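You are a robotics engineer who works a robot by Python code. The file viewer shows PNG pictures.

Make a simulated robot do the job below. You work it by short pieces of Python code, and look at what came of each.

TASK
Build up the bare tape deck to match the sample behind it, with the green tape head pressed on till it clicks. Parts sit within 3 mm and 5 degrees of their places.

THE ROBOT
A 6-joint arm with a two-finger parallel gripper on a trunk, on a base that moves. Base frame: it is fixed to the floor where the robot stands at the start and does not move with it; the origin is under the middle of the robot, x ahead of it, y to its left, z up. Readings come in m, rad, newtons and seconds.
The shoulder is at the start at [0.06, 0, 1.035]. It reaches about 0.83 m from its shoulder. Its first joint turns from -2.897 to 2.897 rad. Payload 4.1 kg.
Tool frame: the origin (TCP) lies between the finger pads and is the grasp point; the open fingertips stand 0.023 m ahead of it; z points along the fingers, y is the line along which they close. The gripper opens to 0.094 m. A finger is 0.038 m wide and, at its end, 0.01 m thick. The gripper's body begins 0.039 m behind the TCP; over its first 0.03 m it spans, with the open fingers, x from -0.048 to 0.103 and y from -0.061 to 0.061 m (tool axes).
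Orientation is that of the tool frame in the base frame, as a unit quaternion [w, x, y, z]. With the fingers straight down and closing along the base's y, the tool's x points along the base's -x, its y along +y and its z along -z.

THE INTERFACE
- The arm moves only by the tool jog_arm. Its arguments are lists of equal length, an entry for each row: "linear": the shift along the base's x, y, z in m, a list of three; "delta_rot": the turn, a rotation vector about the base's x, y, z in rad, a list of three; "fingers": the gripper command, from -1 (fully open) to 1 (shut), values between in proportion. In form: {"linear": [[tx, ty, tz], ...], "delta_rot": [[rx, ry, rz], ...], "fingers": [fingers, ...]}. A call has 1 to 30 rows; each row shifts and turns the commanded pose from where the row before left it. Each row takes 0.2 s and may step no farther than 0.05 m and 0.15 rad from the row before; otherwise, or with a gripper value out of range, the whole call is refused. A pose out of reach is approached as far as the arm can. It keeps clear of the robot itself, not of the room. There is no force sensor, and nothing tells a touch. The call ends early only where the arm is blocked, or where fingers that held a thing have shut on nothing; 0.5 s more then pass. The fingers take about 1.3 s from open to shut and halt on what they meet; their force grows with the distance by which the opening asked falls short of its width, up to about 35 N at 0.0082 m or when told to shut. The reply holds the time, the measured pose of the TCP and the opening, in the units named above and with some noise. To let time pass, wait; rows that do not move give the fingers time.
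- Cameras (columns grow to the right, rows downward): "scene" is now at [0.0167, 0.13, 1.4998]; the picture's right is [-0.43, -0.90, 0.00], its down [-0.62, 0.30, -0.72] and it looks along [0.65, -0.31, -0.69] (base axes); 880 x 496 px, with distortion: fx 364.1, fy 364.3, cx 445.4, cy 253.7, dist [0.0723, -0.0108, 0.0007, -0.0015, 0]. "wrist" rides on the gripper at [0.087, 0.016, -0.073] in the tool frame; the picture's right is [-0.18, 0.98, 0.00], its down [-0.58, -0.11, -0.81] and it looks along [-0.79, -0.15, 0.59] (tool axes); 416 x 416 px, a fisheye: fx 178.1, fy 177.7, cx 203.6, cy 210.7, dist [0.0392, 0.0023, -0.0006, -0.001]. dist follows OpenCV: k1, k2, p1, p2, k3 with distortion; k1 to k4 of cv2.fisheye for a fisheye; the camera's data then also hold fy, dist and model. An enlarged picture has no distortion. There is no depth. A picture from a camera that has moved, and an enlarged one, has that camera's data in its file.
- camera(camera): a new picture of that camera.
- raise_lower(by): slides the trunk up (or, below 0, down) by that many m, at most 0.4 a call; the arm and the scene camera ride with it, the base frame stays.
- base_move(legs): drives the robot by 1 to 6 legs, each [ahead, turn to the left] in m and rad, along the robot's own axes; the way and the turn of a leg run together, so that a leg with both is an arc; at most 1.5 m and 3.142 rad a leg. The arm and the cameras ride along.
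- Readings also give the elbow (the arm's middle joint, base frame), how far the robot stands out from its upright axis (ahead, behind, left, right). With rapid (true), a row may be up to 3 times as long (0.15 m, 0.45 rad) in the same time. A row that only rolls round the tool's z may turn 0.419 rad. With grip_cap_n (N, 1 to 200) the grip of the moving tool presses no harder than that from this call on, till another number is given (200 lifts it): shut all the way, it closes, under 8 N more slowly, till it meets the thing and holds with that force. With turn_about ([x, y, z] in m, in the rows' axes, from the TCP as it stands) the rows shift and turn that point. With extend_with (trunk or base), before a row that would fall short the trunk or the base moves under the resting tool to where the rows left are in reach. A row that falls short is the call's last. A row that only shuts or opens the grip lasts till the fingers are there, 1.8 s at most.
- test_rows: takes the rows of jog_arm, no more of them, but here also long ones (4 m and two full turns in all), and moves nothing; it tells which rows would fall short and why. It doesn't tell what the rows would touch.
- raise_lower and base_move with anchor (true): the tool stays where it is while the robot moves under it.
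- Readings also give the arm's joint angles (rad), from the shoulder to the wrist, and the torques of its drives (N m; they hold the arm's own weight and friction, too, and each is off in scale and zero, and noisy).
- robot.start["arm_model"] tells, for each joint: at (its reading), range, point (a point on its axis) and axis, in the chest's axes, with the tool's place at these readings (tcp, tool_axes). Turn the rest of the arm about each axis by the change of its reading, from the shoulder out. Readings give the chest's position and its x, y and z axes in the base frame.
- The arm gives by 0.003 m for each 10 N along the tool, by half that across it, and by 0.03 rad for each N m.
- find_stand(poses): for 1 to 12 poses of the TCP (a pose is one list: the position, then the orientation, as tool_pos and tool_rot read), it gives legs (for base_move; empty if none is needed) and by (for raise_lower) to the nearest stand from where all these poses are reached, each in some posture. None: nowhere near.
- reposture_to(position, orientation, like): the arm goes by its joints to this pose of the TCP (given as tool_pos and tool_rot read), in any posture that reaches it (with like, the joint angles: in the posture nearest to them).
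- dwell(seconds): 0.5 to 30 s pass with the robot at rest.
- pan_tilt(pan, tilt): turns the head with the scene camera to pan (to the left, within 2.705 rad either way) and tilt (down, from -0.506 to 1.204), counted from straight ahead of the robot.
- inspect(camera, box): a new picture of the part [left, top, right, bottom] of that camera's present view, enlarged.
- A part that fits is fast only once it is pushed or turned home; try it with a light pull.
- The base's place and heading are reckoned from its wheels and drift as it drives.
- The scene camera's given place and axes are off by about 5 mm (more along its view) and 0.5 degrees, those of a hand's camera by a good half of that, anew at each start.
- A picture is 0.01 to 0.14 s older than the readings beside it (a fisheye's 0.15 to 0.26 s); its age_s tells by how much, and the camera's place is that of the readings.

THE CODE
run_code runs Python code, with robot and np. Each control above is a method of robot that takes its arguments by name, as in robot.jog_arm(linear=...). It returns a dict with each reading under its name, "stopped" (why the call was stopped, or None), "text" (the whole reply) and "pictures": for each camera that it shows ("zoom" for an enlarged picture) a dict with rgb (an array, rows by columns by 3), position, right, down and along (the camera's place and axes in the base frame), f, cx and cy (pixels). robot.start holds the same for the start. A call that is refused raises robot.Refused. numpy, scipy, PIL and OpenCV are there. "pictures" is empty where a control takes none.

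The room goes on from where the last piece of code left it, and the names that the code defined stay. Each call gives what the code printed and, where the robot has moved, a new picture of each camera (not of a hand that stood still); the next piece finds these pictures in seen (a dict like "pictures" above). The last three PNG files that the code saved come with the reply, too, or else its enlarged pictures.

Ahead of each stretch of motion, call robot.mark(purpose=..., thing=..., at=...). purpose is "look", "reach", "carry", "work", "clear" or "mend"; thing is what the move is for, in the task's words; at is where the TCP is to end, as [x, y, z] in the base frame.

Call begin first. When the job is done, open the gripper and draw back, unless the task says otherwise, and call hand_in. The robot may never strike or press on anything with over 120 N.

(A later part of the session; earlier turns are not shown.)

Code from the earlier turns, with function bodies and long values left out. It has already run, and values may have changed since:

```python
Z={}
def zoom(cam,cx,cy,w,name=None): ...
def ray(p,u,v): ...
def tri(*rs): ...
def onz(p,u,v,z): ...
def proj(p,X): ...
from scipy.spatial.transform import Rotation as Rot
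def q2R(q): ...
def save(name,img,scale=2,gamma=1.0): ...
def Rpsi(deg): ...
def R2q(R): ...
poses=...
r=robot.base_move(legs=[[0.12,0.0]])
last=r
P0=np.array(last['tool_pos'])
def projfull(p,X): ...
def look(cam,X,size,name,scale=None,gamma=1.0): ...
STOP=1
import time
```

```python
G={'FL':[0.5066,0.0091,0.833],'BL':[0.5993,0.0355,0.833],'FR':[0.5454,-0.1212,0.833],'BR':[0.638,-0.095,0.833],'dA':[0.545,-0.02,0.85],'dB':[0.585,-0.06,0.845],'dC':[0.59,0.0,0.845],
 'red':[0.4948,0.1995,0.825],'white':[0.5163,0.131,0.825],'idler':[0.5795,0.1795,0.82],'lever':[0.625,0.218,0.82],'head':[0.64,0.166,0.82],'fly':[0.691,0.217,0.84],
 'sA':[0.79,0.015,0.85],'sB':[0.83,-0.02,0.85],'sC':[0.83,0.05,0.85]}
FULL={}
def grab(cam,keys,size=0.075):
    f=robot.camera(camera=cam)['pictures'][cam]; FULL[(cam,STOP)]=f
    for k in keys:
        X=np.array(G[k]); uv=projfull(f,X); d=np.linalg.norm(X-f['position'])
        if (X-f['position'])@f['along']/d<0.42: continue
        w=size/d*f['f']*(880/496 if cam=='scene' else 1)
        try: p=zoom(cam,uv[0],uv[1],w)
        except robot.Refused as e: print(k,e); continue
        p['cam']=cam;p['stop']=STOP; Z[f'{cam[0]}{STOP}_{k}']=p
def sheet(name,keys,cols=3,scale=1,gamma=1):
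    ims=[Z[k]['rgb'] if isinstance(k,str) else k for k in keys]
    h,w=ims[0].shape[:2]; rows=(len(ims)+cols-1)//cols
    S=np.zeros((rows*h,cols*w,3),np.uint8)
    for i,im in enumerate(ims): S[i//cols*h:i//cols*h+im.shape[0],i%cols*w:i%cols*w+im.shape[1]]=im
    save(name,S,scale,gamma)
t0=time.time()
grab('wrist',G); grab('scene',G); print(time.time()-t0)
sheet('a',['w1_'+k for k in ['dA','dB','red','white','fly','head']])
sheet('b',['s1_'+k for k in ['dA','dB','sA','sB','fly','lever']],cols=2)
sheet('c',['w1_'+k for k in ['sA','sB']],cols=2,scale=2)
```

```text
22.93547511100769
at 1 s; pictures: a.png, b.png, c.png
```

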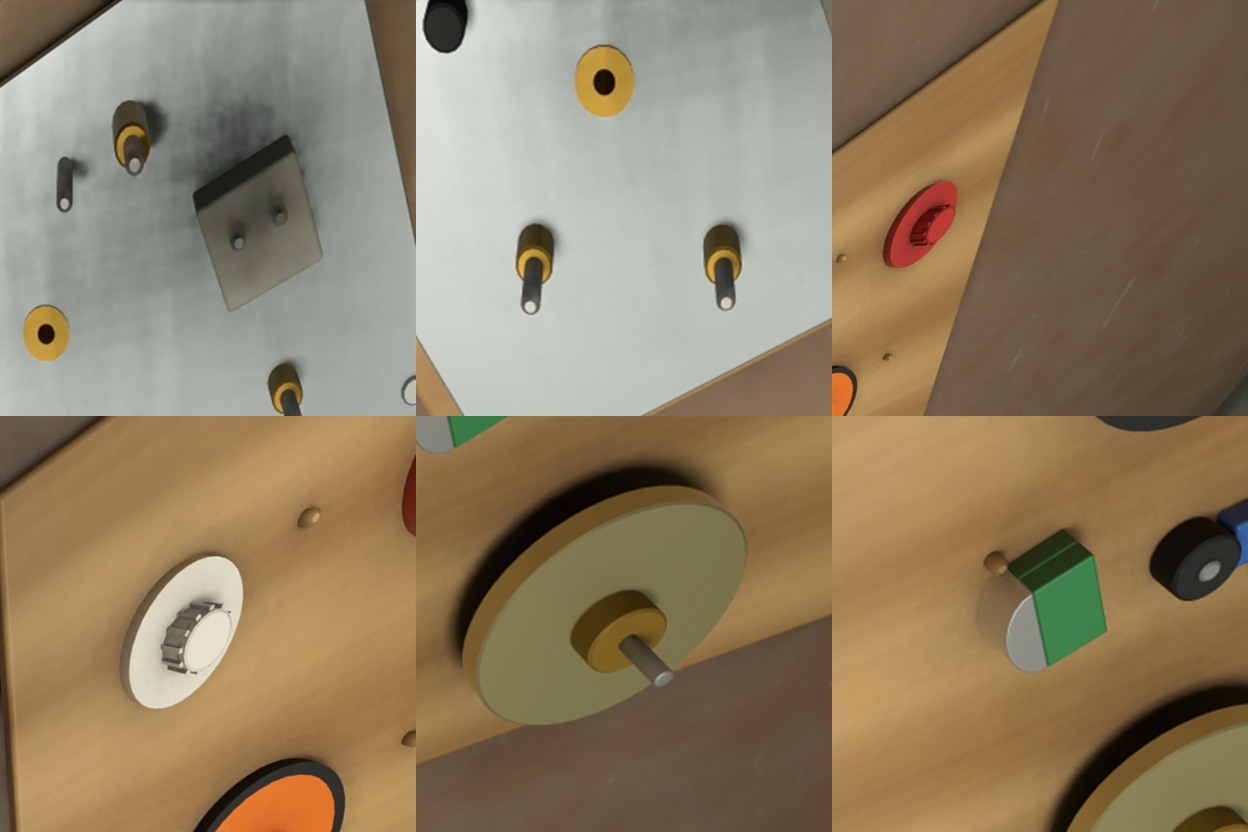

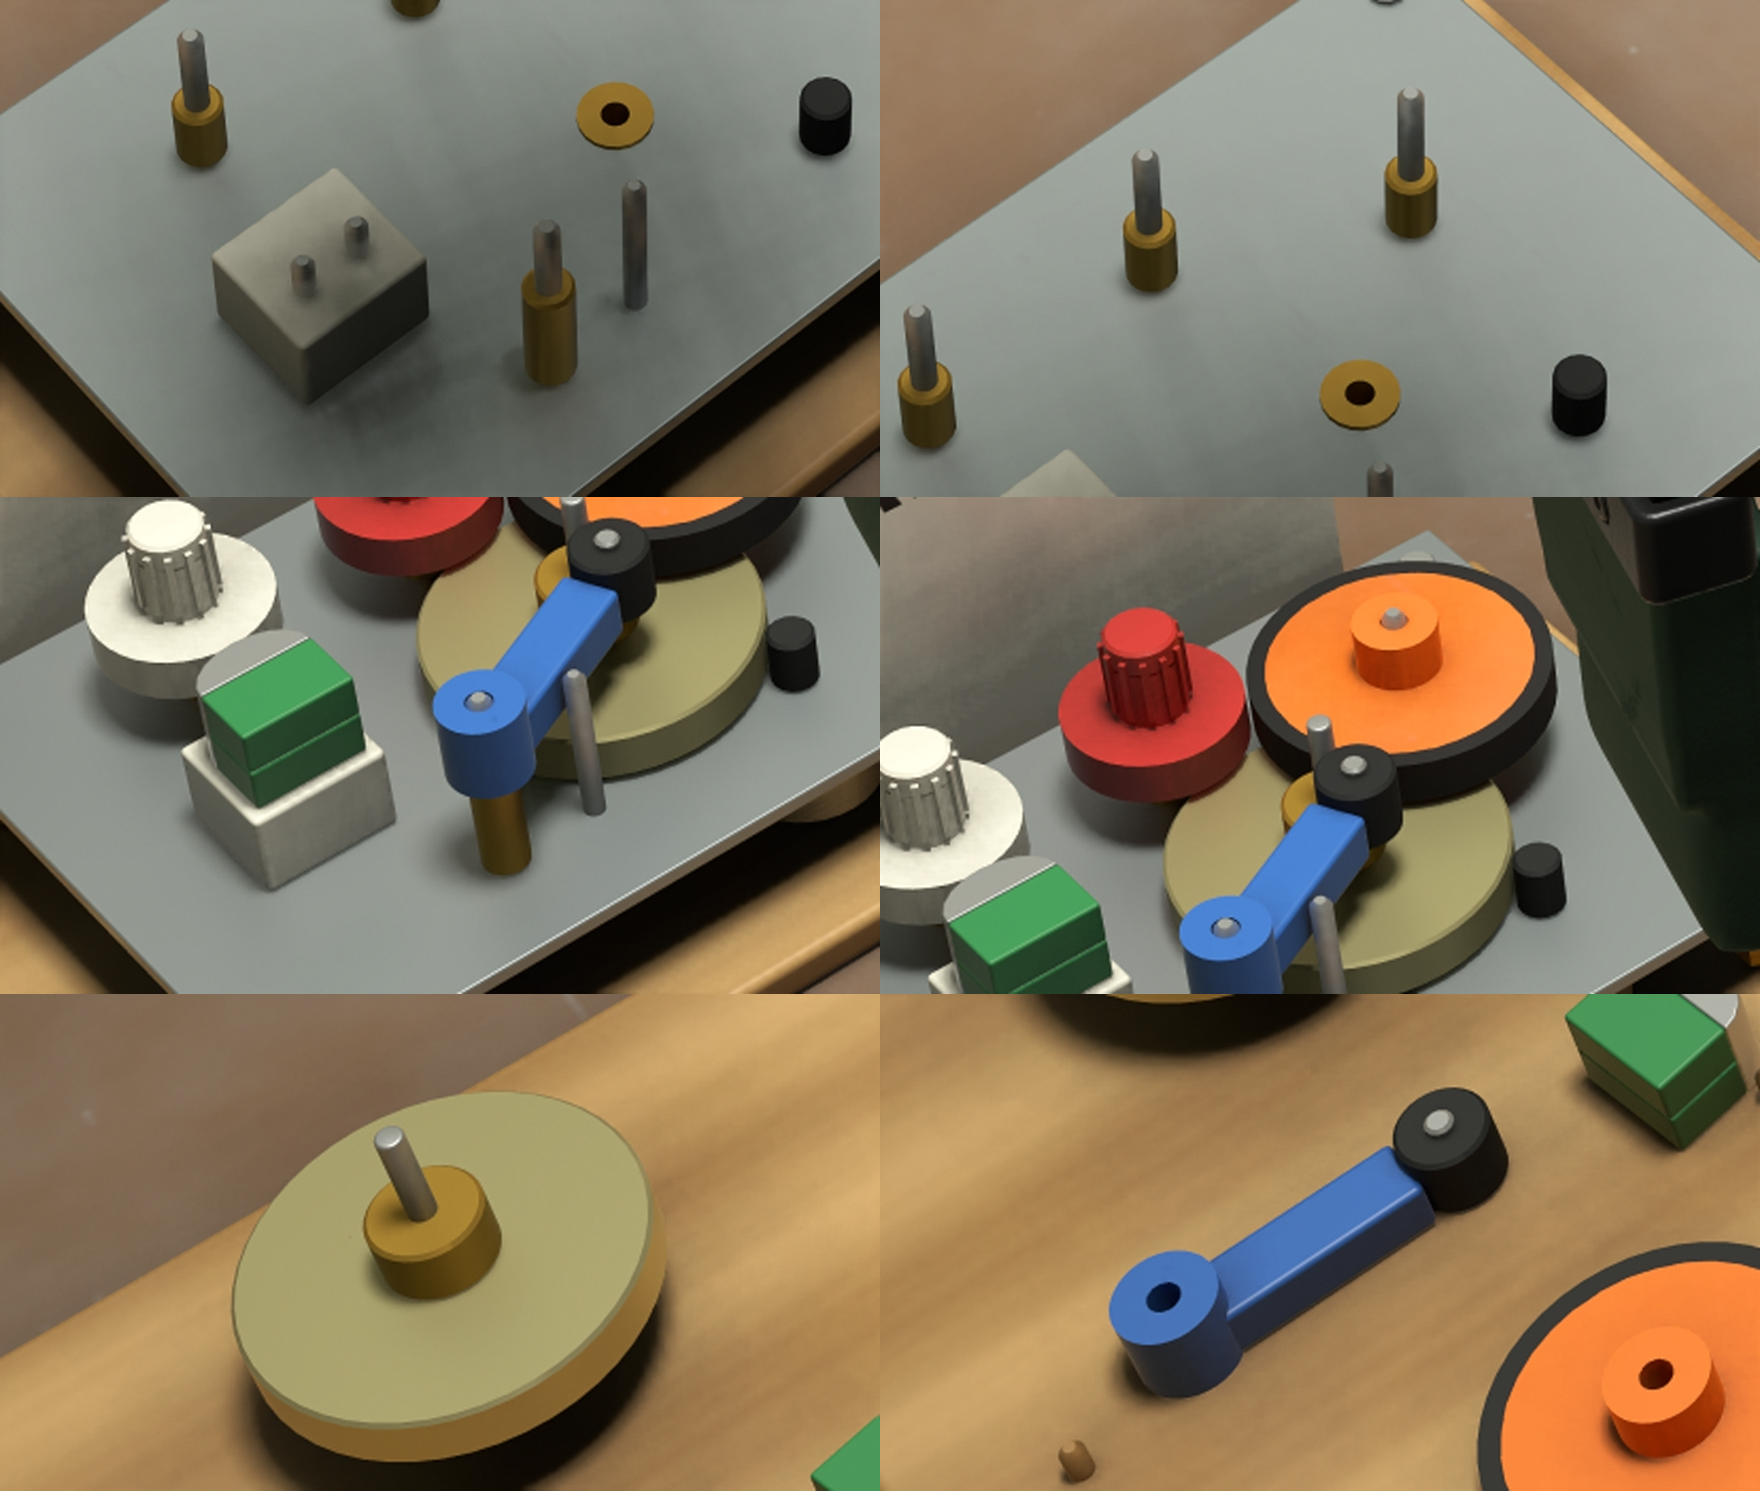

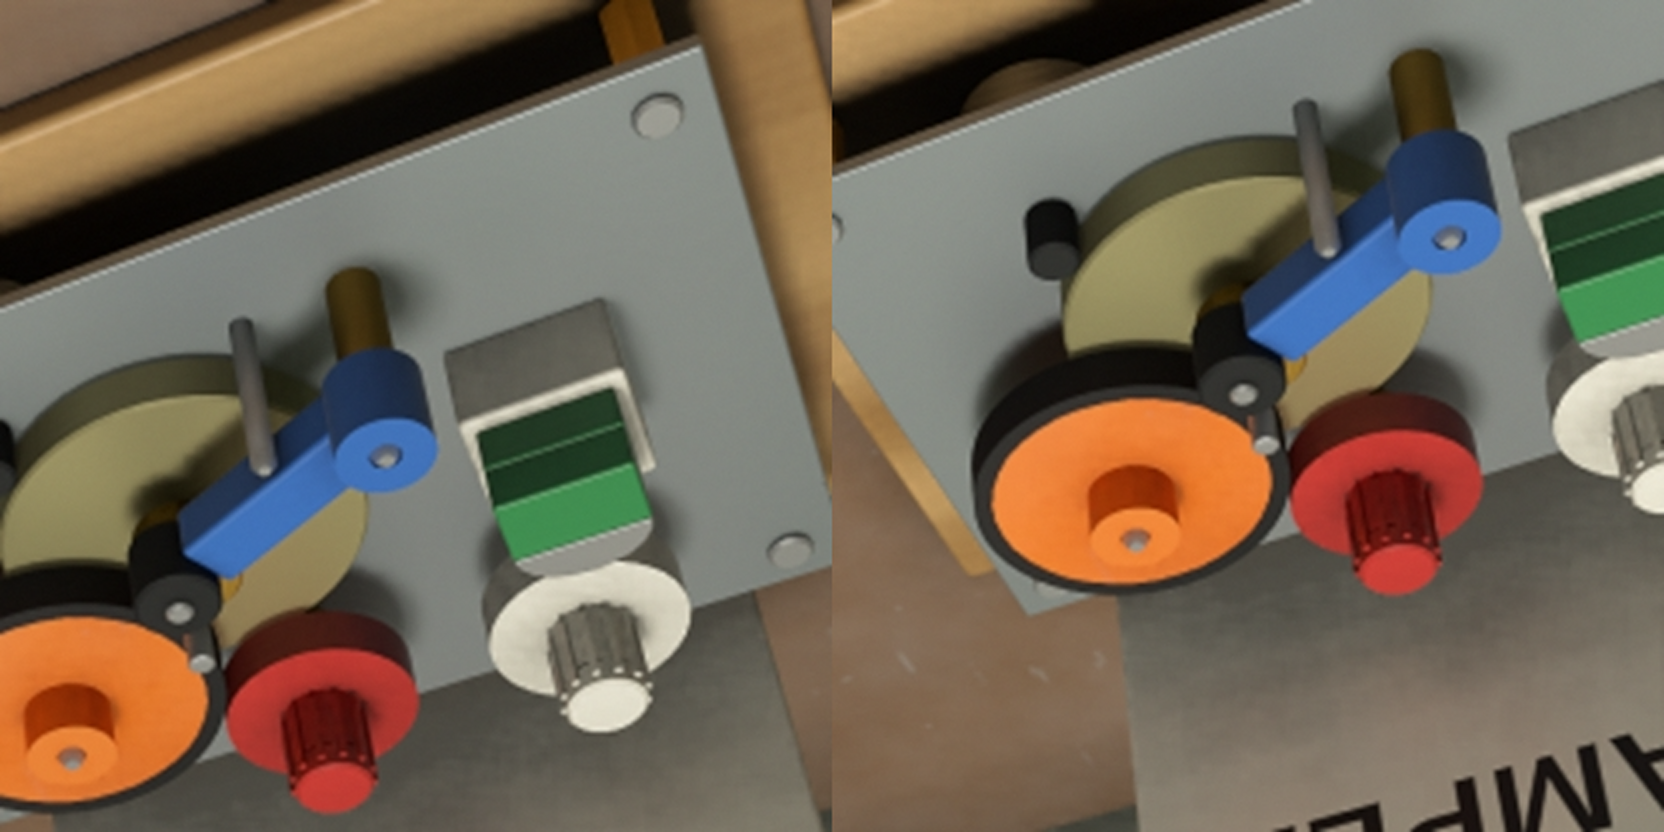

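```python
CMD=np.array([0.5452,-0.0507,1.1075]); PSI=0.0; FING=-1.0; LOG={}
def fg(gap): return float(np.clip(1-2*gap/0.094,-1,1))
def path_rows(pts,vmax=0.042,nmin=3,rot=0.0,blend=0.03):
    pts=[np.array(p,float) for p in pts]; D=[pts[0]]
    for i in range(1,len(pts)-1):
        a,b,c=pts[i-1],pts[i],pts[i+1]
        la,lc=np.linalg.norm(a-b),np.linalg.norm(c-b)
        A=b+(a-b)*min(0.5,blend/la); C=b+(c-b)*min(0.5,blend/lc)
        for t in np.linspace(0,1,12): D.append((1-t)**2*A+2*t*(1-t)*b+t*t*C)
    D.append(pts[-1]); D=np.array(D); s=np.r_[0,np.cumsum(np.linalg.norm(np.diff(D,axis=0),axis=1))]
    n=int(max(nmin,np.ceil(1.5*s[-1]/vmax),np.ceil(1.5*abs(rot)/0.14)))
    t=np.linspace(0,1,n+1); e=3*t*t-2*t**3
    return np.stack([np.interp(e*s[-1],s,D[:,k]) for k in range(3)],1),e,s[-1]
def go(*pts,psi=None,f=None,vmax=0.042,nmin=3,blend=0.03,free=(0,0),cap=None,tilt=None,quiet=False):
    """smooth move through pts; turn and finger change happen after the first free[0] m and before the last free[1] m"""
    global CMD,PSI,FING,STOP,last
    psi=PSI if psi is None else psi; f=FING if f is None else f
    rot=np.radians(psi-PSI)
    while True:
        P,e,L=path_rows([CMD]+list(pts),vmax,nmin,rot,blend)
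        g=np.clip((e*L-free[0])/max(L-free[0]-free[1],1e-9),0,1) if L>1e-6 else e
        if np.max(np.abs(np.diff(g)*rot))<=0.145: break
        nmin=len(e)
    dr=np.outer(np.diff(g),np.array([0,0,rot])+(0 if tilt is None else np.array(tilt)))
    kw={} if cap is None else dict(grip_cap_n=cap)
    r=robot.jog_arm(linear=np.diff(P,axis=0).tolist(),delta_rot=dr.tolist(),fingers=[float(np.clip(FING+(f-FING)*x,-1,1)) for x in g[1:]],**kw)
    CMD=P[-1].copy();PSI=psi;FING=f;return note(r)
def note(r):
    global STOP,last
    STOP+=1; last=r; LOG[STOP]=dict(cmd=CMD.copy(),psi=PSI,r={k:v for k,v in r.items() if k!='pictures'})
    e=Rot.from_matrix(q2R(r['tool_rot'])@Rpsi(PSI).T).as_rotvec()
    print(f"stop {STOP} t={r['time_s']} stopped={r['stopped']} cmd={CMD} err_mm={1000*(np.array(r['tool_pos'])-CMD)} rot_err={e} gap={r['finger_gap']} chest={r['chest position']}\n   torques {r['joint torques']}")
    return r
def grip(f,cap=None,rows=1):
    global FING
    kw={} if cap is None else dict(grip_cap_n=cap)
    r=robot.jog_arm(linear=[[0,0,0]]*rows,delta_rot=[[0,0,0]]*rows,fingers=[f]*rows,**kw); FING=f; return note(r)
robot.mark(purpose='reach',thing='flywheel',at=[0.693,0.219,0.915])
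r=go([0.68,0.195,0.97],[0.693,0.219,0.915],f=fg(0.036),blend=0.08)
grab('wrist',G)
look('wrist',G['fly'],0.075,'a')
sheet('b',[k for k in Z if k.startswith(f'w{STOP}_')],cols=4)
```

```text
stop 2 t=4.4 stopped=None cmd=[0.693 0.219 0.915] err_mm=[ 2.2  0.6 -0.6] rot_err=[0.002 0.    0.002] gap=0.0359 chest=[0.1194, 0.0, 1.0347]
   torques [0.01, -21.01, -0.66, -7.31, 0.05, -0.02, 0.04]
BL -3.3054612454674768 is not a number from 0 to 416
BR -16.134513538835247 is not a number from 0 to 416
idler -10.456120896129278 is not a number from 0 to 416
at 4 s; pictures: scene, wrist, a.png, b.png
```

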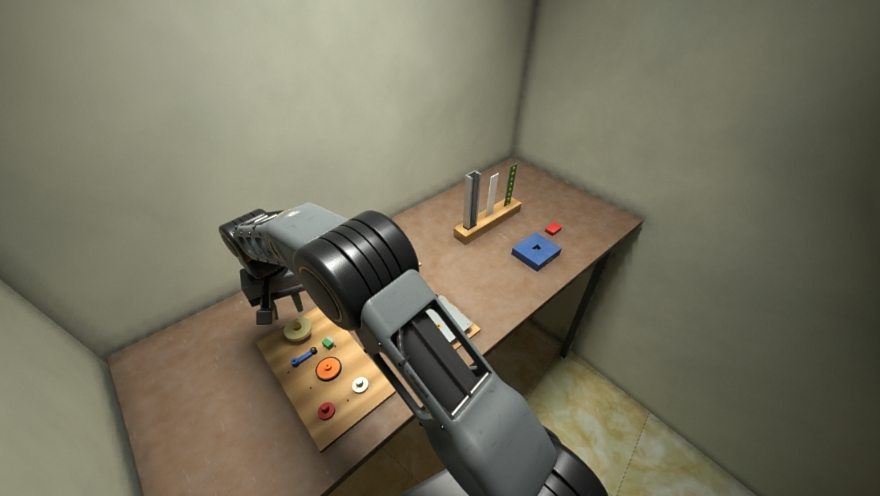

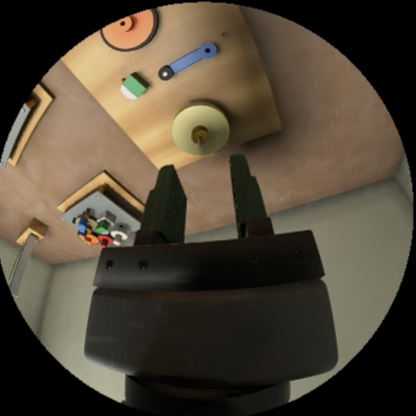

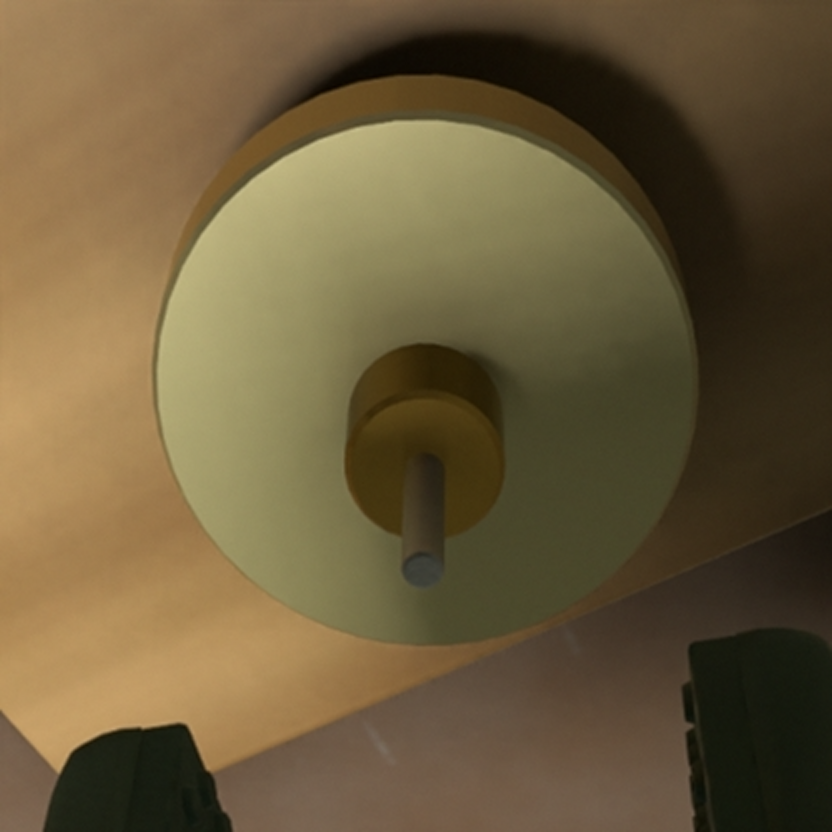

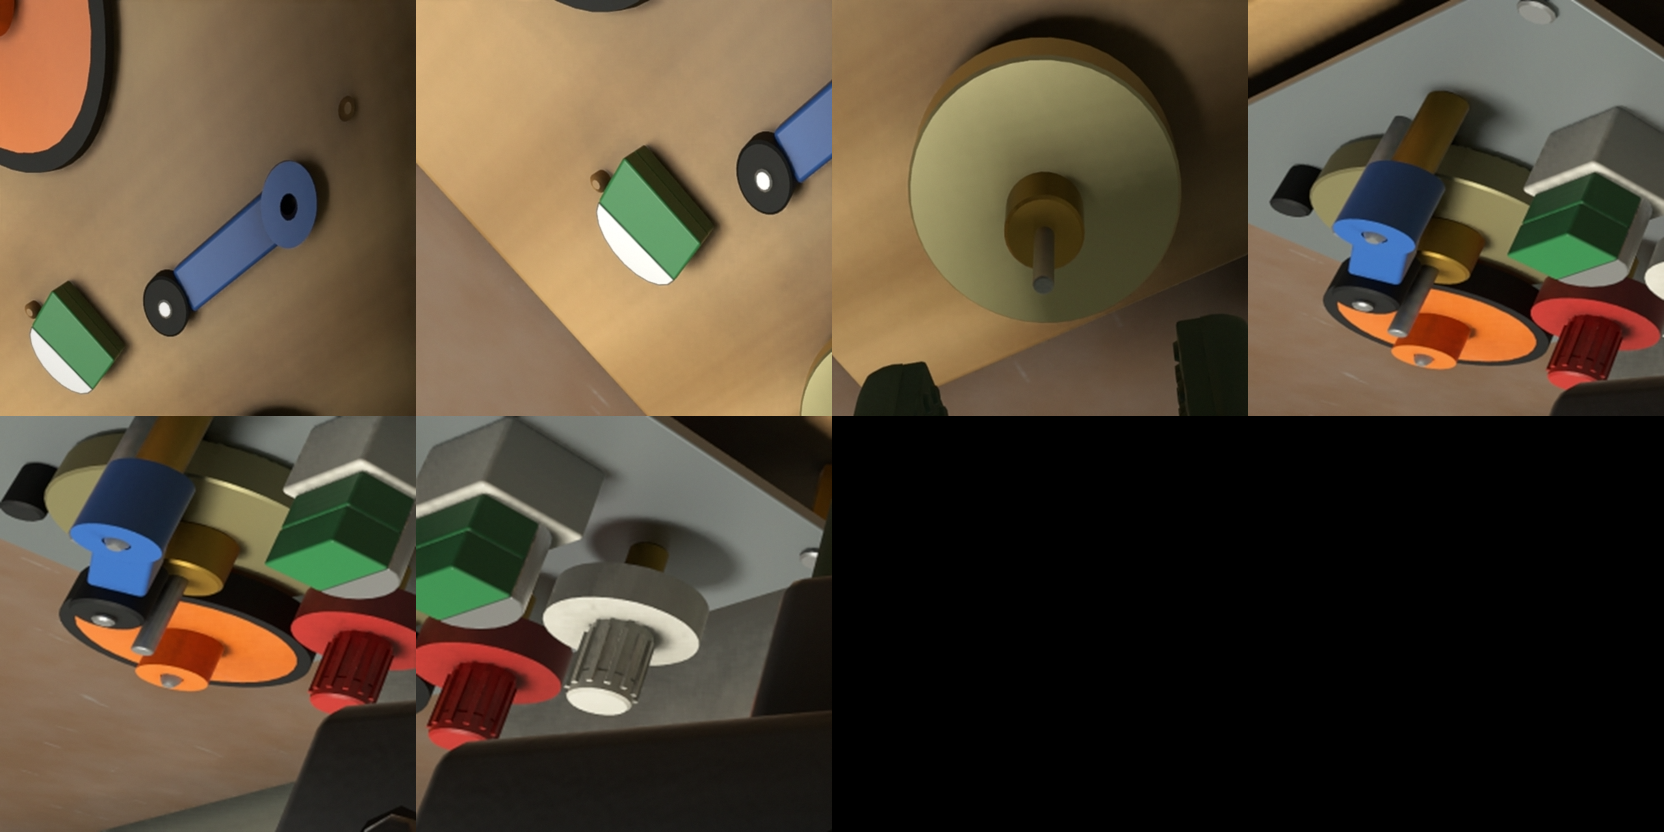

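```python
from scipy.optimize import least_squares
for k in ['sample','deck','board','s1','d1','b1','b2','b3','sg0','fS']: Z[k]['cam']='scene';Z[k]['stop']=0
for k in ['wd','wb','ws','wf0','fL','fR']: Z[k]['cam']='wrist';Z[k]['stop']=0
Z['w2_fly2']=Z.pop('a')
OB=[]
def ob(pic,d,off=(0,0),sc=1):
    for k,(u,v) in d.items(): OB.append((pic,k,(u+0.5)/sc-0.5-off[0],(v+0.5)/sc-0.5-off[1]))
ob('d1',dict(FL=(340,450),BL=(132,238),FR=(738,184),bush=(499,205),pinW=(255,152),pinR=(382,75),pinO=(527,44),pinL=(449,246),stop=(500,229),h1=(314,271),h2=(345,251)))
ob('deck',dict(BR=(491.5,99.5)))
ob('wd',dict(FL=(286,150),BL=(327,281),FR=(81.5,251.5),BR=(149,352),bush=(182,264)))
ob('s1_dA',dict(pinW=(190,35),h1=(303,261),h2=(357,222),pinL=(546,226),stop=(634,185),bush=(615,113),mot=(826,97),kBL=(213,257),kBR=(334,168),kFR=(427,261),kFL=(304,349)))
ob('s1_dB',dict(pinW=(916,311),pinR=(1145,155),pinO=(1410,93),bush=(1360,392),mot=(1579,376)),(880,0))
ob('w1_dA',dict(pinL=(135,166),stop=(64,205),bush=(46,333),h1=(281,216),h2=(239,243),kFR=(194,208),kFL=(293,151),kBL=(323,259),kBR=(230,311)))
ob('w1_dB',dict(bush=(604,82),pinO=(530,307),pinR=(726,303),mot=(444,30)),(416,0))
ob('w1d',dict(FL=(572,116),FR=(114,436),BL=(666,523),BR=(282,723),pinW=(560,552)),sc=2)
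ob('w1_fly',dict(cap=(663,678)),(416,416)); ob('s1_fly',dict(cap=(389,1137)),(0,994)); ob('w2_fly2',dict(cap=(423,569)),sc=2); ob('b1',dict(cap=(271,60),lev=(271,366),rol=(417,284),idl=(527,401),peg1=(223,441)))
ob('s1_lever',dict(lev=(1163,1296),rol=(1438,1121),idl=(1656,1374),peg1=(1071,1447)),(880,994))
ob('w1b',dict(lev=(495,384),rol=(324,459),idl=(349,248),peg1=(569,307),peg2=(552,71)),sc=2)
ob('w2_lever',dict(lev=(288.5,206),rol=(164,309),peg1=(348,107)))
ob('w2_head',dict(rol=(763,180),hA=(627,159),hB=(699,238),hC=(673,281),hD=(600,204)),(416,0))
ob('w1_head',dict(rol=(1210,571),hA=(1093,556),hB=(1106,629),hC=(1047,665),hD=(1032,593)),(832,416))
ob('b3',dict(rol=(250,281),hB=(373,188),hC=(439,138),hD=(525,199),hA=(462,250)))
ob('b2',dict(idl=(317,31),white=(587,147),red=(286,339),peg2=(172,198),peg3=(489,300)))
ob('w1_white',dict(white=(208,640),peg3=(315,515)),(0,416)); ob('w1_red',dict(red=(938,228)),(832,0))
ob('s1',dict(sFL=(321,461),sBL=(124,269),sFR=(781,220),sO=(554,71),sL=(438,248),srol=(523,156),scap=(502,131),sred=(392,78),swh=(244,148)))
ob('s1_sA',dict(sL=(478,698),srol=(606,538),sstop=(574,675),swh=(164,526)),(0,497))
ob('s1_sB',dict(sL=(1225,925),srol=(1353,764),scap=(1319,722),sO=(1393,614),sred=(1140,630),sstop=(1321,901)),(880,497))
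ob('w1_sA',dict(sFL=(658,117),sBL=(791,552),sL=(386,458),srol=(179,613),scap=(202,663),sred=(331,787),swh=(608,705),sstop=(263,471)),sc=2)
ob('w1_sB',dict(sO=(1136,544)),(416,0),sc=2)
ob('w2_sB',dict(sL=(116,547),srol=(102,621),scap=(143,651),sO=(168,686)),(0,416))
ob('w2_sC',dict(swh=(598,700),sred=(467,738)),(416,416))
def Rc(p):
    M=np.stack([p['right'],p['down'],p['along']],1); u,s,v=np.linalg.svd(M); return u@v
views=sorted({(Z[o[0]]['cam'],Z[o[0]]['stop']) for o in OB}); NOM={(Z[o[0]]['cam'],Z[o[0]]['stop']):(Rc(Z[o[0]]),Z[o[0]]['position']) for o in OB}
names=sorted({o[1] for o in OB}); X0=np.array([tri(*[ray(Z[o[0]],o[2],o[3]) for o in OB if o[1]==n])[0] for n in names])
def res(x):
    m={'scene':x[:6],'wrist':x[6:12]}; V=x[12:12+6*len(views)].reshape(-1,6); X=X0+x[12+6*len(views):].reshape(-1,3)
    out=[m['scene'][:3]/0.006,m['scene'][3:]/0.009,m['wrist'][:3]/0.002,m['wrist'][3:]/0.004]; PO={}
    for v,d in zip(views,V):
        out+=[d[:3]/(0.0015 if v[1]==0 else 0.0007),d[3:]/0.0015]; R,t=NOM[v]; e=d+m[v[0]]; PO[v]=(R@Rot.from_rotvec(e[3:]).as_matrix(),t+R@e[:3])
    for pic,n,u,v in OB:
        p=Z[pic];R,t=PO[(p['cam'],p['stop'])];c=(X[names.index(n)]-t)@R
        out.append(np.array([p['cx']+p['f']*c[0]/c[2]-u-OFF,p['cy']+p['f']*c[1]/c[2]-v-OFF])/0.7)
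    return np.concatenate(out)
for OFF in (0.5,0.0):
    s=least_squares(res,np.zeros(12+6*len(views)+X0.size),x_scale=0.001,loss='soft_l1'); print(OFF,s.cost,len(s.fun))
print(s.x[:12]*1000); print(views); print(s.x[12:12+6*len(views)].reshape(-1,6)*1000)
PT=dict(zip(names,X0+s.x[12+6*len(views):].reshape(-1,3))); sol0=s
for n in names: print(n,np.round(PT[n]*1000,1))
rr=s.fun[-2*len(OB):].reshape(-1,2)*0.7
print([(o[0],o[1],np.round(e,1)) for o,e in zip(OB,rr) if np.linalg.norm(e)>1.5])
```

```text
0.5 50.02767775523188 298
0.0 53.166260940736 298
[-0.1131  1.2916 -8.6259  1.892   4.7022 -6.3631 -0.135   0.0393  0.5532  0.6877 -3.2427 -1.7512]
[('scene', 0), ('scene', 1), ('wrist', 0), ('wrist', 1), ('wrist', 2)]
[[ 0.3511  0.755  -1.4034 -0.2026  0.3082 -0.6978]
 [-0.0764 -0.132   0.1602  0.2558 -0.1875  0.5165]
 [-0.3781 -0.7505 -1.594   0.5166 -0.033   0.0228]
 [ 0.0775 -0.1489  1.9975  0.7556 -0.1043  0.5122]
 [-0.0137  0.3274 -0.4156 -1.5208 -0.2195 -0.8403]]
BL [595.3  33.5 832.4]
BR [632.9 -97.4 833.9]
FL [504.5   6.8 832.2]
FR [ 542.8 -124.4  833.4]
bush [564.3 -61.6 832.5]
cap [690.7 216.7 860. ]
h1 [545.8  -2.9 854.1]
h2 [549.  -12.7 853.8]
hA [621.4 169.1 825.6]
hB [638.  178.2 826. ]
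hC [643.9 167.6 825.7]
hD [627.  158.5 825.7]
idl [576.8 178.8 826.9]
kBL [558.    7.1 845.2]
kBR [564.1 -15.  846.5]
kFL [536.8   1.  846.3]
kFR [542.7 -21.2 846.7]
lev [618.4 236.6 824.2]
mot [547.9 -89.8 840.8]
peg1 [606.5 252.6 815.7]
peg2 [553.3 217.9 816.1]
peg3 [497.1 159.5 816.1]
pinL [528.3 -34.4 866.9]
pinO [591.2 -82.3 862. ]
pinR [598.8 -42.3 860. ]
pinW [586.7  -1.3 859.9]
red [494.5 200.1 832.2]
rol [630.7 197.9 823.1]
sBL [845.9  75.3 832.4]
sFL [754.5  48.5 832.7]
sFR [604.4 -30.7 995. ]
sL [778.6   7.3 866.7]
sO [841.2 -40.6 862. ]
scap [815.  -19.9 867.9]
sred [851.3  -1.2 865.1]
srol [805.9 -22.3 865.5]
sstop [783.6  -9.  860.5]
stop [533.4 -50.7 860.4]
swh [836.8  40.5 866.6]
white [514.  130.4 834.1]
[('w1_dA', 'kFR', array([2.8, 0.3])), ('w1_dA', 'kBL', array([-2.3, -0.5])), ('w2_head', 'hB', array([-0.2,  3.2])), ('w2_head', 'hC', array([ 0.1, -2.7])), ('b3', 'hA', array([-2.5,  0.1]))]
at 4 s; pictures: none, as the robot has not moved
```

```python
src=r'''
import numpy as np, cv2
from scipy.spatial.transform import Rotation as Rot
from scipy.ndimage import map_coordinates, gaussian_filter
def rv(v): return cv2.Rodrigues(np.asarray(v,float)/1000)[0]
class B:
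    def __init__(s): s.p=[]; s.so=[]
    def c(s,n,x,y,z,r,w=1): s.p.append((n,'c',(x,y,z),r,(0,0,0),w))
    def sil(s,n,x,y,z0,z1,r,w=1): s.p.append((n,'s',(x,y,z0),r,(0,0,z1-z0),w))
    def l(s,n,a,b,w=1): s.p.append((n,'l',a,0,(b[0]-a[0],b[1]-a[1],b[2]-a[2]),w))
    def cyl(s,n,x,y,z0,z1,r,top=1,bot=1,sil=1,ch=0):
        s.so.append(('c',x,y,r,z0,z1-ch))
        if top: s.c(n+'T',x,y,z1-ch,r,top)
        if bot: s.c(n+'B',x,y,z0,r,bot)
        if sil: s.sil(n+'S',x,y,z0+.4,z1-ch-.4,r,sil)
    def box(s,n,x0,x1,y0,y1,z0,z1,top=1,bot=1,ver=1,skip=()):
        s.so.append(('b',x0,x1,y0,y1,z0,z1)); q=[(x0,y0),(x1,y0),(x1,y1),(x0,y1)]
        for i in range(4):
            a,b=q[i],q[(i+1)%4]
            if top: s.l(n+'T%d'%i,a+(z1,),b+(z1,),top)
            if bot: s.l(n+'B%d'%i,a+(z0,),b+(z0,),bot)
            if ver and i not in skip: s.l(n+'V%d'%i,a+(z0,),a+(z1,),ver)
def build(t,S):
    b=B()
    if t=='deck':
        for n,i,j in (('FL',-1,1),('BL',1,1),('FR',-1,-1),('BR',1,-1)): b.cyl(n,i*S['sx'],j*S['sy'],0,S['sh'],S['sr'],.6,0,0)
        b.box('plate',-S['px'],S['px'],-S['py'],S['py'],-2,-.15,.3,0,0)
        b.c('bushI',S['bx'],S['by'],S['bh'],S['bi']); b.c('bushO',S['bx'],S['by'],S['bh'],S['bo'])
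        for k in 'WROL':
            x,y=S[k+'x'],S[k+'y']; h=S['Lc'] if k=='L' else S['ch']
            b.cyl(k+'col',x,y,0,h,S['cr'],.4,.7,1,.5); b.cyl(k+'pin',x,y,h,S[k+'h'],S['pr'],0,.4,1,1.6); b.c(k+'tip',x,y,S[k+'h'],S['tr'],.6)
        b.cyl('stop',S['Sx'],S['Sy'],0,S['Sh'],S['Sr'],0,.6,1,1.4); b.c('Stip',S['Sx'],S['Sy'],S['Sh'],S['St'],.5)
        b.cyl('mot',S['Mx'],S['My'],S['M0'],S['Mh'],S['Mr'],.5,.7,1,.4)
        b.box('blk',S['kx0'],S['kx1'],S['ky']-S['kw'],S['ky']+S['kw'],0,S['kh'],.5,.3,.3)
        for j in (1,-1):
            b.cyl('hp%d'%j,S['Hx'],S['Hy']+j*S['Hd'],S['kh'],S['Hh'],S['Hr'],0,.3,1,1.4); b.c('ht%d'%j,S['Hx'],S['Hy']+j*S['Hd'],S['Hh'],S['Ht'],.5)
    if t=='fly':
        b.cyl('disc',0,0,0,S['dh'],S['dr'],.7,1,1,.5); b.cyl('hub',0,0,S['dh'],S['hh'],S['hr'],.6,1,1,.5); b.cyl('cap',0,0,S['hh'],S['ch'],S['cr'],.6,.6,1,.3)
    if t=='idler':
        b.cyl('disc',0,0,0,S['dh'],S['dr'],1,.6,1); b.c('or',0,0,S['dh'],S['or']); b.cyl('hub',0,0,S['dh'],S['hh'],S['hr'],.7,.7,.5); b.c('hole',0,0,S['hh'],S['ho'])
    if t=='reel':
        b.cyl('disc',0,0,0,S['dh'],S['dr'],1,.7,1); b.so.append(('c',0,0,7.0,S['dh'],S['hh']-1.6)); b.cyl('hub',0,0,S['dh'],S['hh'],S['hr'],.6,0,0,.3)
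    if t=='lever':
        b.cyl('hub',0,0,0,S['hh'],S['hr'],1,.7,1); b.c('hole',0,0,S['hh'],S['ho']); b.cyl('rol',S['L'],0,S['r0'],S['rh'],S['rr'],.6,.5,1,.4); b.c('cap',S['L'],0,S['ch'],S['cr'],.7)
        b.so.append(('b',0,S['L']-5,-S['aw'],S['aw'],S['a0'],S['ah']))
        for j in (1,-1): b.l('armT%d'%j,(7,j*S['aw'],S['ah']),(S['L']-6,j*S['aw'],S['ah']),.4); b.l('armB%d'%j,(7,j*S['aw'],S['a0']),(S['L']-6,j*S['aw'],S['a0']),.4)
    if t=='head':
        b.box('g',-S['d'],0,-S['w'],S['w'],0,S['h'],1,.7,.7); b.so.append(('c',S['nx'],0,S['nr'],0,S['h']-.1))
    if t=='peg':
        b.cyl('peg',0,0,0,S['h'],S['r'],0,.5,.7,1.5); b.c('tip',0,0,S['h'],S['t'],.5)
    if t=='hand':
        g=S['gap']/2
        for j in (1,-1):
            for (w,y0,y1,z0,z1) in ((20,g-.8,g+11,-24,24.2),(20,g-.8,g+15,-24,8),(23,g,g+21,-60,-18)):
                b.so.append(('b',-w,w,min(j*y0,j*y1),max(j*y0,j*y1),z0,z1))
        b.so.append(('b',-32,32,-62,62,-120,-38))
    return b
def hit(so,o,X,eps=.12):
    d=o-X; occ=np.zeros(len(X),bool)
    with np.errstate(all='ignore'):
        for s in so:
            z0,z1=s[-2]+eps,s[-1]-eps; a,b=(z0-X[:,2])/d[:,2],(z1-X[:,2])/d[:,2]; lo,hi=np.minimum(a,b),np.maximum(a,b)
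            if s[0]=='c':
                p=X[:,:2]-s[1:3];A=(d[:,:2]**2).sum(1);Bq=(p*d[:,:2]).sum(1);C=(p*p).sum(1)-(s[3]-eps)**2;D=Bq*Bq-A*C
                q=np.sqrt(np.maximum(D,0)); lo=np.maximum(lo,(-Bq-q)/A); hi=np.where(D>0,np.minimum(hi,(-Bq+q)/A),-9)
            else:
                for k in (0,1):
                    a,b=(s[1+2*k]+eps-X[:,k])/d[:,k],(s[2+2*k]-eps-X[:,k])/d[:,k]; lo=np.maximum(lo,np.minimum(a,b));hi=np.minimum(hi,np.maximum(a,b))
            occ|=(np.minimum(hi,1)>np.maximum(lo,0))
    return occ
class Model:
    def __init__(s,Z):
        s.Z=Z; s.P={}; s.prior={}; s.keys={}; s.inst={}; s.present={}; s.R0={}; s.gap={}; s.M={}; s.extra=[]; s.off=0.5; s.cache={}; s.alias={}
    def par(s,n,v,sig): s.P[n]=np.array(v,float); s.prior[n]=(np.array(v,float),np.ones(len(v))*sig)
    def shape(s,t,sig=1.5,**k): s.keys[t]=list(k); s.par('S'+t,list(k.values()),sig)
    def S(s,t): return dict(zip(s.keys[t],s.P['S'+t]))
    def add(s,n,t,pos,yaw=0,frame='world',sig=(5,5,5,5,5,1)): s.inst[n]=(t,frame); s.par('I'+n,list(pos)+[0,0,np.radians(yaw)*1000],np.array(sig,float))
    def tool(s,st): p=s.P['T%d'%st]; return rv(p[3:])@s.R0['T%d'%st],p[:3]
    def vkey(s,p): return s.alias.get((p['cam'],p['stop']),'C%d'%min(p['stop'],1))
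    def cam(s,p):
        if p['cam']=='scene': k=s.vkey(p); q=s.P[k]; return rv(q[3:])@s.R0[k],q[:3]
        R,t=s.tool(p['stop']); m=s.P['mount']; return R@rv(m[3:])@s.R0['mount'],t+R@m[:3]
    def ipose(s,n,st=None):
        q=s.P['I'+n]; R=rv([q[3],q[4],0])@rv([0,0,q[5]]); t=q[:3]
        if s.inst[n][1]=='tool':
            Rt,tt=s.tool(st); Rt=Rt@np.diag([-1.,1,-1]); return Rt@R,tt+Rt@t
        return R,t
    def uv(s,p,X):
        R,t=s.cam(p); c=(X-t)@R
        return np.stack([p['cx']-s.off+p['f']*c[:,0]/c[:,2],p['cy']-s.off+p['f']*c[:,1]/c[:,2]],1),c[:,2]
    def ray(s,p,u,v):
        R,t=s.cam(p); d=R@np.array([(u+s.off-p['cx'])/p['f'],(v+s.off-p['cy'])/p['f'],1]); return t.copy(),d/np.linalg.norm(d)
    def arr(s,t):
        k=(t,s.P['S'+t].tobytes())
        if k not in s.cache:
            if len(s.cache)>3000: s.cache={}
            b=build(t,s.S(t)); s.cache[k]=(b,np.array([p[2] for p in b.p],float),np.array([p[3] for p in b.p],float),np.array([p[4] for p in b.p],float))
        return s.cache[k]
    def local(s,t,i,a,l):
        b,C,R,D=s.arr(t); return C[i]+R[i,None]*np.stack([np.cos(a),np.sin(a),0*a],1)+l[:,None]*D[i]
    def samples(s,pn,n,step=4,present=None):
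        p=s.Z[pn]; st=p['stop']; t=s.inst[n][0]; b,C,Rr,D=s.arr(t); R,T=s.ipose(n,st); Rc,o=s.cam(p); ol=(o-T)@R
        I=[];A=[];L=[];da=[];dl=[];W=[]
        zc=((C@R.T+T-o)@Rc)[:,2]
        for i,q in enumerate(b.p):
            if zc[i]<20: continue
            k=p['f']/zc[i]/step
            if q[1]=='c': m=int(np.clip(6.28*q[3]*k,10,160)); a=np.arange(m)*6.2832/m; l=0*a
            else:
                m=int(np.clip(np.linalg.norm(D[i])*k,2,60)); l=(np.arange(m)+.5)/m; a=0*l
                if q[1]=='l': l=.08+.84*l
                else:
                    d=ol[:2]-C[i,:2]; h=np.arccos(min(1,q[3]/np.hypot(*d))); a0=np.arctan2(d[1],d[0]); a=np.r_[a+a0+h,a+a0-h]; l=np.r_[l,l]
            I+=[i]*len(a);A+=list(a);L+=list(l);da+=[1e-3*(q[1]=='c')]*len(a);dl+=[1e-3*(q[1]!='c')]*len(a);W+=[q[5]*min(1,(25/len(a))**.5)]*len(a)
        if not I: return None
        I,A,L,da,dl,W=map(np.array,(I,A,L,da,dl,W))
        X=s.local(t,I,A,L)@R.T+T; U,z=s.uv(p,X); U2,_=s.uv(p,s.local(t,I,A+da,L+dl)@R.T+T); tg=U2-U; N=np.stack([-tg[:,1],tg[:,0]],1); N/=np.linalg.norm(N,axis=1)[:,None]+1e-12
        h,w=p['rgb'].shape[:2]; ok=(z>15)&(U[:,0]>4)&(U[:,0]<w-5)&(U[:,1]>4)&(U[:,1]<h-5)
        if not ok.any(): return None
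        I,A,L,W,X,U,N,z=[x[ok] for x in (I,A,L,W,X,U,N,z)]; ok=np.ones(len(I),bool)
        for m in (present or s.present[st]):
            R2,T2=s.ipose(m,st); ok&=~hit(s.arr(s.inst[m][0])[0].so,(o-T2)@R2,(X-T2)@R2,.12 if m==n else -.3)
        if 'T%d'%st in s.P:
            R2,T2=s.tool(st); so=build('hand',dict(gap=s.gap[st])).so
            if p['cam']=='scene': so=so+[('b',25,106,-3,36,-130,-55)]
            ok&=~hit(so,(o-T2)@R2,(X-T2)@R2,0)
        if not ok.any(): return None
        return dict(zip('I A L W U N z'.split(),[x[ok] for x in (I,A,L,W,U,N,z)]))
    def img(s,pn):
        p=s.Z[pn]
        if 'im' not in p: p['im']=cv2.GaussianBlur(((p['rgb'].astype(np.float32)/255)**1.0)*255,(0,0),.7)
        return p['im']
    def prof(s,pn,U,N,ts):
        im=s.img(pn); Q=(U[:,None,:]+N[:,None,:]*ts[None,:,None]).astype(np.float32)
        return cv2.remap(im,Q[...,0],Q[...,1],cv2.INTER_CUBIC,borderMode=cv2.BORDER_REPLICATE)
    def measure(s,pn,rng=.5,minpx=2.,only=None):
        p=s.Z[pn]
        for n in s.present[p['stop']]:
            if only and n not in only: continue
            s.M.pop((pn,n),None)
            if n in p.get('skip',()): continue
            m=s.samples(pn,n)
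            if m is None: continue
            rp=np.maximum(minpx,rng*p['f']/m['z']); K=np.ceil(rp.max())+1; ts=np.arange(-K,K+.01,.5); Tg=np.stack([m['N'][:,1],-m['N'][:,0]],1)
            v=sum(s.prof(pn,m['U']+Tg*j,m['N'],ts) for j in (-1,0,1))/3
            g=np.linalg.norm(v[:,2:]-v[:,:-2],axis=2); ts=ts[1:-1]
            pk=np.zeros_like(g); pk[:,1:-1]=g[:,1:-1]*((g[:,1:-1]>=g[:,2:])&(g[:,1:-1]>=g[:,:-2]))
            sc=pk*np.exp(-.5*(ts[None]/rp[:,None]/.8)**2)*(np.abs(ts[None])<=rp[:,None]); j=np.clip(sc.argmax(1),1,len(ts)-2); i=np.arange(len(j))
            a,b,c=g[i,j-1],g[i,j],g[i,j+1]; t=ts[j]+.5*np.clip(.5*(a-c)/(a-2*b+c-1e-9),-1,1); ok=(sc[i,j]>0)&(b>4)
            m['Y']=m['U']+m['N']*t[:,None]; m['W']=m['W']*np.minimum(1,b/15)/np.hypot(.5,.08*p['f']/m['z'])*p.get('w',1)
            if ok.sum()>3: s.M[(pn,n)]={k:x[ok] for k,x in m.items()}
    def res(s,key):
        pn,n=key; m=s.M[key]; p=s.Z[pn]; R,T=s.ipose(n,p['stop'])
        U,_=s.uv(p,s.local(s.inst[n][0],m['I'],m['A'],m['L'])@R.T+T); return ((U-m['Y'])*m['N']).sum(1)
    def deps(s,key):
        pn,n=key;p=s.Z[pn]; d=['I'+n,'S'+s.inst[n][0]]; tl=s.inst[n][1]=='tool'
        if p['cam']=='scene': return d+[s.vkey(p)]+(['T%d'%p['stop']] if tl else [])
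        return d+['mount']+([] if tl else ['T%d'%p['stop']])
    def solve(s,free=None,it=3,c=1.0):
        free=list(s.P) if free is None else list(free); ix={};k=0
        for f in free: ix[f]=np.arange(k,k+len(s.P[f]));k+=len(s.P[f])
        for _ in range(it):
            H=np.zeros((k,k));g=np.zeros(k)
            for f in free:
                v,sg=s.prior[f]; H[ix[f],ix[f]]+=1/sg**2; g[ix[f]]+=(s.P[f]-v)/sg**2
            blocks=[(s.deps(key),(lambda key=key:s.res(key)),key) for key in s.M]+[(d,fn,None) for d,fn in s.extra]
            for d,fn,key in blocks:
                d=[x for x in d if x in ix]
                if not d: continue
                r=fn(); J=[]
                for f in d:
                    for j in range(len(s.P[f])):
                        o=s.P[f][j]; s.P[f][j]=o+.01; J.append((fn()-r)/.01); s.P[f][j]=o
                J=np.array(J).T
                if key: m=s.M[key]; w=m['W']**2/(1+(r/(c*np.hypot(.5,.08*s.Z[key[0]]['f']/m['z'])))**2)
                else: w=np.ones(len(r))
                ii=np.concatenate([ix[f] for f in d]); H[np.ix_(ii,ii)]+=J.T@(J*w[:,None]); g[ii]+=J.T@(r*w)
            dx=-np.linalg.solve(H,g)
            for f in free: s.P[f]+=dx[ix[f]]
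        sd=np.sqrt(np.diag(np.linalg.inv(H))); s.sd={f:sd[ix[f]] for f in free}
    def draw(s,pn,scale=2,gamma=.8,present=None):
        p=s.Z[pn]; im=cv2.resize((255*(p['rgb']/255.)**gamma).astype(np.uint8),None,fx=scale,fy=scale,interpolation=cv2.INTER_CUBIC)
        for n in (present or s.present[p['stop']]):
            m=s.samples(pn,n,present=present)
            if m is None: continue
            for u in m['U']: cv2.circle(im,tuple(np.round(((u+.5)*scale-.5)*16).astype(int).tolist()),14,(255,0,255),-1,cv2.LINE_AA,4)
        return im
'''
open('mdl.py','w').write(src); exec(src)
# pixel convention
a,b=Z['w1d'],Z['w1_dB']; k=b['f']/a['f']
for off in (0,0.25,0.5,0.75):
    u,v=np.meshgrid(np.arange(416.),np.arange(416.))
    W=cv2.remap(a['rgb'].astype(np.float32),((u+off-b['cx'])/k+a['cx']-off).astype(np.float32),((v+off-b['cy'])/k+a['cy']-off).astype(np.float32),cv2.INTER_CUBIC)
    A=cv2.GaussianBlur(b['rgb'].astype(np.float32),(0,0),1.5)
    print(off,np.corrcoef(W[20:-20,20:-20].ravel(),A[20:-20,20:-20].ravel())[0,1])
c=(PT['FL']+PT['BL']+PT['FR']+PT['BR'])/4; Rz=rv([0,0,np.radians(16.2)*1000])
for n in 'FL BR bush pinW pinR pinO pinL stop mot h1 h2 kBL kBR kFL kFR'.split(): print(n,np.round(1000*(PT[n]-c)@Rz,1))
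print(c)
```

```text
0 0.9869070283661657
0.25 0.991546466016904
0.5 0.9928825835266091
0.75 0.9906620802467261
FL [-47.3  68.   -0.8]
BR [ 47.  -67.9   0.9]
bush [ -8.9 -14.3  -0.5]
pinW [29.4 37.3 26.9]
pinR [29.6 -5.4 27. ]
pinO [ 11.1 -41.7  29. ]
pinL [-35.9  21.9  33.9]
stop [-35.6   4.8  27.4]
mot [-32.6 -36.7   7.8]
h1 [-10.3  47.2  21.1]
h2 [-9.9 36.9 20.8]
kBL [ 4.2 53.5 12.2]
kBR [ 3.9 30.5 13.5]
kFL [-17.8  53.5  13.3]
kFR [-18.3  30.5  13.8]
[ 0.5689 -0.0454  0.833 ]
at 4 s; pictures: none, as the robot has not moved
```

```python
M=Model(Z)
M.shape('deck',sx=47,sy=68,sh=1,sr=3.3,px=54,py=75,bx=-8.9,by=-14.3,bh=.5,bi=2.3,bo=6,Wx=29.4,Wy=37.3,Wh=27.8,Rx=29.6,Ry=-5.4,Rh=27.8,Ox=11.1,Oy=-41.7,Oh=29.5,Lx=-35.9,Ly=21.9,Lh=34.8,Lc=21,ch=12,cr=4,pr=2,tr=1.2,Sx=-35.6,Sy=4.8,Sh=28.3,Sr=1.8,St=1,Mx=-32.6,My=-36.7,M0=.3,Mh=8.6,Mr=4,kx0=-18,kx1=4,ky=42,kw=12,kh=14.3,Hx=-10.1,Hy=42,Hd=5,Hh=21.8,Hr=1.8,Ht=1)
M.shape('fly',dh=8,dr=27,hh=16,hr=7.5,ch=35,cr=2)
M.shape('idler',dh=7,dr=24,hh=16,hr=7,ho=2.3,**{'or':21})
M.shape('reel',dh=7,dr=15,hh=22,hr=6)
M.shape('lever',hh=13,hr=7,ho=2.3,L=40.5,r0=0.3,rh=11,rr=6.5,ch=12,cr=2,aw=4,a0=2,ah=10)
M.shape('head',d=12,w=9.5,h=14,nx=-3,nr=9)
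M.shape('peg',h=5,r=2,t=1.1)
zb=811.5
def xy(n,z): return [*(PT[n][:2]*1000),z]
M.add('deck','deck',[568.9,-45.4,832],16.2,sig=(5,5,5,.3,.3,20))
M.add('fly','fly',xy('cap',825),sig=(5,5,5,20,20,1))
for n,t,k in [('idler','idler','idl'),('red','reel','red'),('white','reel','white'),('peg1','peg','peg1'),('peg2','peg','peg2'),('peg3','peg','peg3')]: M.add(n,t,xy(k,zb),sig=(5,5,5,.5,.5,1))
d=PT['rol']-PT['lev']; M.add('lever','lever',xy('lev',zb),np.degrees(np.arctan2(d[1],d[0])),sig=(5,5,5,1,1,50))
d=PT['hC']+PT['hB']-PT['hA']-PT['hD']; M.add('head','head',[*((PT['hC']+PT['hD'])[:2]*500),zb],np.degrees(np.arctan2(d[1],d[0]))-90,sig=(5,5,5,.5,.5,50))
F=np.diag([-1.,1,-1])
M.R0['mount']=F@Rot.from_matrix([Rc(Z[k]) for k in ['wd','w1d','w2_fly']]).mean().as_matrix()
M.par('mount',[87,16,-73.4,0,0,0],np.array([2,2,2,4,4,4.])); M.par('nom',[87,16,-73.3,0,0,0],np.array([.3,.3,.3,2,2,2.]))
def logrot(R): return Rot.from_matrix(R).as_rotvec()*1000
def addstop(st,r,pic,present,sig=0.8):
    k='T%d'%st; M.R0[k]=q2R(r['tool_rot']); M.par(k,list(np.array(r['tool_pos'])*1000)+[0,0,0],np.array([sig]*3+[2.]*3))
    M.gap[st]=r['finger_gap']*1000; M.present[st]=list(present); Rr,tr=Rc(pic),pic['position']*1000
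    def fn():
        R,t=M.tool(st); m=M.P['nom']; return np.r_[(t+R@m[:3]-tr)/sig,logrot(R@rv(m[3:])@M.R0['mount']@Rr.T)/2]
    M.extra.append(([k,'nom'],fn))
ALL=['deck','fly','idler','red','white','lever','head','peg1','peg2','peg3']
addstop(0,robot.start,Z['wd'],ALL,2); addstop(1,dict(tool_pos=[0.5452,-0.0507,1.1083],tool_rot=[0.002,0,1,0],finger_gap=.094),Z['w1d'],ALL); addstop(2,last,Z['w2_fly'],ALL)
x=sol0.x; mm={'scene':x[:6],'wrist':x[6:12]}; V=x[12:12+6*len(views)].reshape(-1,6)
M.P['mount'][:3]+=M.R0['mount']@mm['wrist'][:3]*1000; M.P['mount'][3:]+=M.R0['mount']@mm['wrist'][3:]*1000
for v,d in zip(views,V):
    R,t=NOM[v]; e=d+mm[v[0]]; R2,t2=R@rv(e[3:]*1000),(t+R@e[:3])*1000
    if v[0]=='scene': k='C%d'%v[1]; M.R0[k]=R; M.par(k,list(t*1000)+[0,0,0],np.array([7,7,7,10,10,10.])); M.P[k][:]=np.r_[t2,logrot(R2@R.T)]
    else:
        k='T%d'%v[1]; m=M.P['mount']; Rt=R2@(rv(m[3:])@M.R0['mount']).T; M.P[k][:]=np.r_[t2-Rt@m[:3],logrot(Rt@M.R0[k].T)]
PICS=['d1','b1','b2','wd']+[k for k in Z if k[:3] in('w1_','s1_','w2_') and k[3]!='s']
sheet('a',[M.draw(k,1) for k in ['s1_dA','s1_dB','s1_fly','s1_lever','s1_white','s1_head']],2)
sheet('b',[M.draw(k,2) for k in ['w1_dA','w1_fly','w2_fly','w2_lever']],2)
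```

```text
Traceback (most recent call last):
  File "code15", line 9, in <module>
    M.shape('peg',h=5,r=2,t=1.1)
    ~~~~~~~^^^^^^^^^^^^^^^^^^^^^
TypeError: Model.shape() got multiple values for argument 't'
at 4 s; pictures: none, as the robot has not moved
```

```python
M.keys['peg']=['h','r','t']; M.par('Speg',[5,2,1.1],1.5)
zb=811.5
def xy(n,z): return [*(PT[n][:2]*1000),z]
M.add('deck','deck',[568.9,-45.4,832],16.2,sig=(5,5,5,.3,.3,20))
M.add('fly','fly',xy('cap',825),sig=(5,5,5,20,20,1))
for n,t,k in [('idler','idler','idl'),('red','reel','red'),('white','reel','white'),('peg1','peg','peg1'),('peg2','peg','peg2'),('peg3','peg','peg3')]: M.add(n,t,xy(k,zb),sig=(5,5,5,.5,.5,1))
d=PT['rol']-PT['lev']; M.add('lever','lever',xy('lev',zb),np.degrees(np.arctan2(d[1],d[0])),sig=(5,5,5,1,1,50))
d=PT['hC']+PT['hB']-PT['hA']-PT['hD']; M.add('head','head',[*((PT['hC']+PT['hD'])[:2]*500),zb],np.degrees(np.arctan2(d[1],d[0]))-90,sig=(5,5,5,.5,.5,50))
F=np.diag([-1.,1,-1])
M.R0['mount']=F@Rot.from_matrix([Rc(Z[k]) for k in ['wd','w1d','w2_fly']]).mean().as_matrix()
M.par('mount',[87,16,-73.4,0,0,0],np.array([2,2,2,4,4,4.])); M.par('nom',[87,16,-73.3,0,0,0],np.array([.3,.3,.3,2,2,2.]))
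def logrot(R): return Rot.from_matrix(R).as_rotvec()*1000
def addstop(st,r,pic,present,sig=0.8):
    k='T%d'%st; M.R0[k]=q2R(r['tool_rot']); M.par(k,list(np.array(r['tool_pos'])*1000)+[0,0,0],np.array([sig]*3+[2.]*3))
    M.gap[st]=r['finger_gap']*1000; M.present[st]=list(present); Rr,tr=Rc(pic),pic['position']*1000
    def fn():
        R,t=M.tool(st); m=M.P['nom']; return np.r_[(t+R@m[:3]-tr)/sig,logrot(R@rv(m[3:])@M.R0['mount']@Rr.T)/2]
    M.extra.append(([k,'nom'],fn))
ALL=['deck','fly','idler','red','white','lever','head','peg1','peg2','peg3']
addstop(0,robot.start,Z['wd'],ALL,2); addstop(1,dict(tool_pos=[0.5452,-0.0507,1.1083],tool_rot=[0.002,0,1,0],finger_gap=.094),Z['w1d'],ALL); addstop(2,last,Z['w2_fly'],ALL)
x=sol0.x; mm={'scene':x[:6],'wrist':x[6:12]}; V=x[12:12+6*len(views)].reshape(-1,6)
M.P['mount'][:3]+=M.R0['mount']@mm['wrist'][:3]*1000; M.P['mount'][3:]+=M.R0['mount']@mm['wrist'][3:]*1000
for v,d in zip(views,V):
    R,t=NOM[v]; e=d+mm[v[0]]; R2,t2=R@rv(e[3:]*1000),(t+R@e[:3])*1000
    if v[0]=='scene': k='C%d'%v[1]; M.R0[k]=R; M.par(k,list(t*1000)+[0,0,0],np.array([7,7,7,10,10,10.])); M.P[k][:]=np.r_[t2,logrot(R2@R.T)]
    else:
        k='T%d'%v[1]; m=M.P['mount']; Rt=R2@(rv(m[3:])@M.R0['mount']).T; M.P[k][:]=np.r_[t2-Rt@m[:3],logrot(Rt@M.R0[k].T)]
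PICS=['d1','b1','b2','wd']+[k for k in Z if k[:3] in('w1_','s1_','w2_') and k[3]!='s']
sheet('a',[M.draw(k,1) for k in ['s1_dA','s1_dB','s1_fly','s1_lever','s1_white','s1_head']],2)
sheet('b',[M.draw(k,2) for k in ['w1_dA','w1_fly','w2_fly','w2_lever']],2)
```

```text
at 4 s; pictures: a.png, b.png
```

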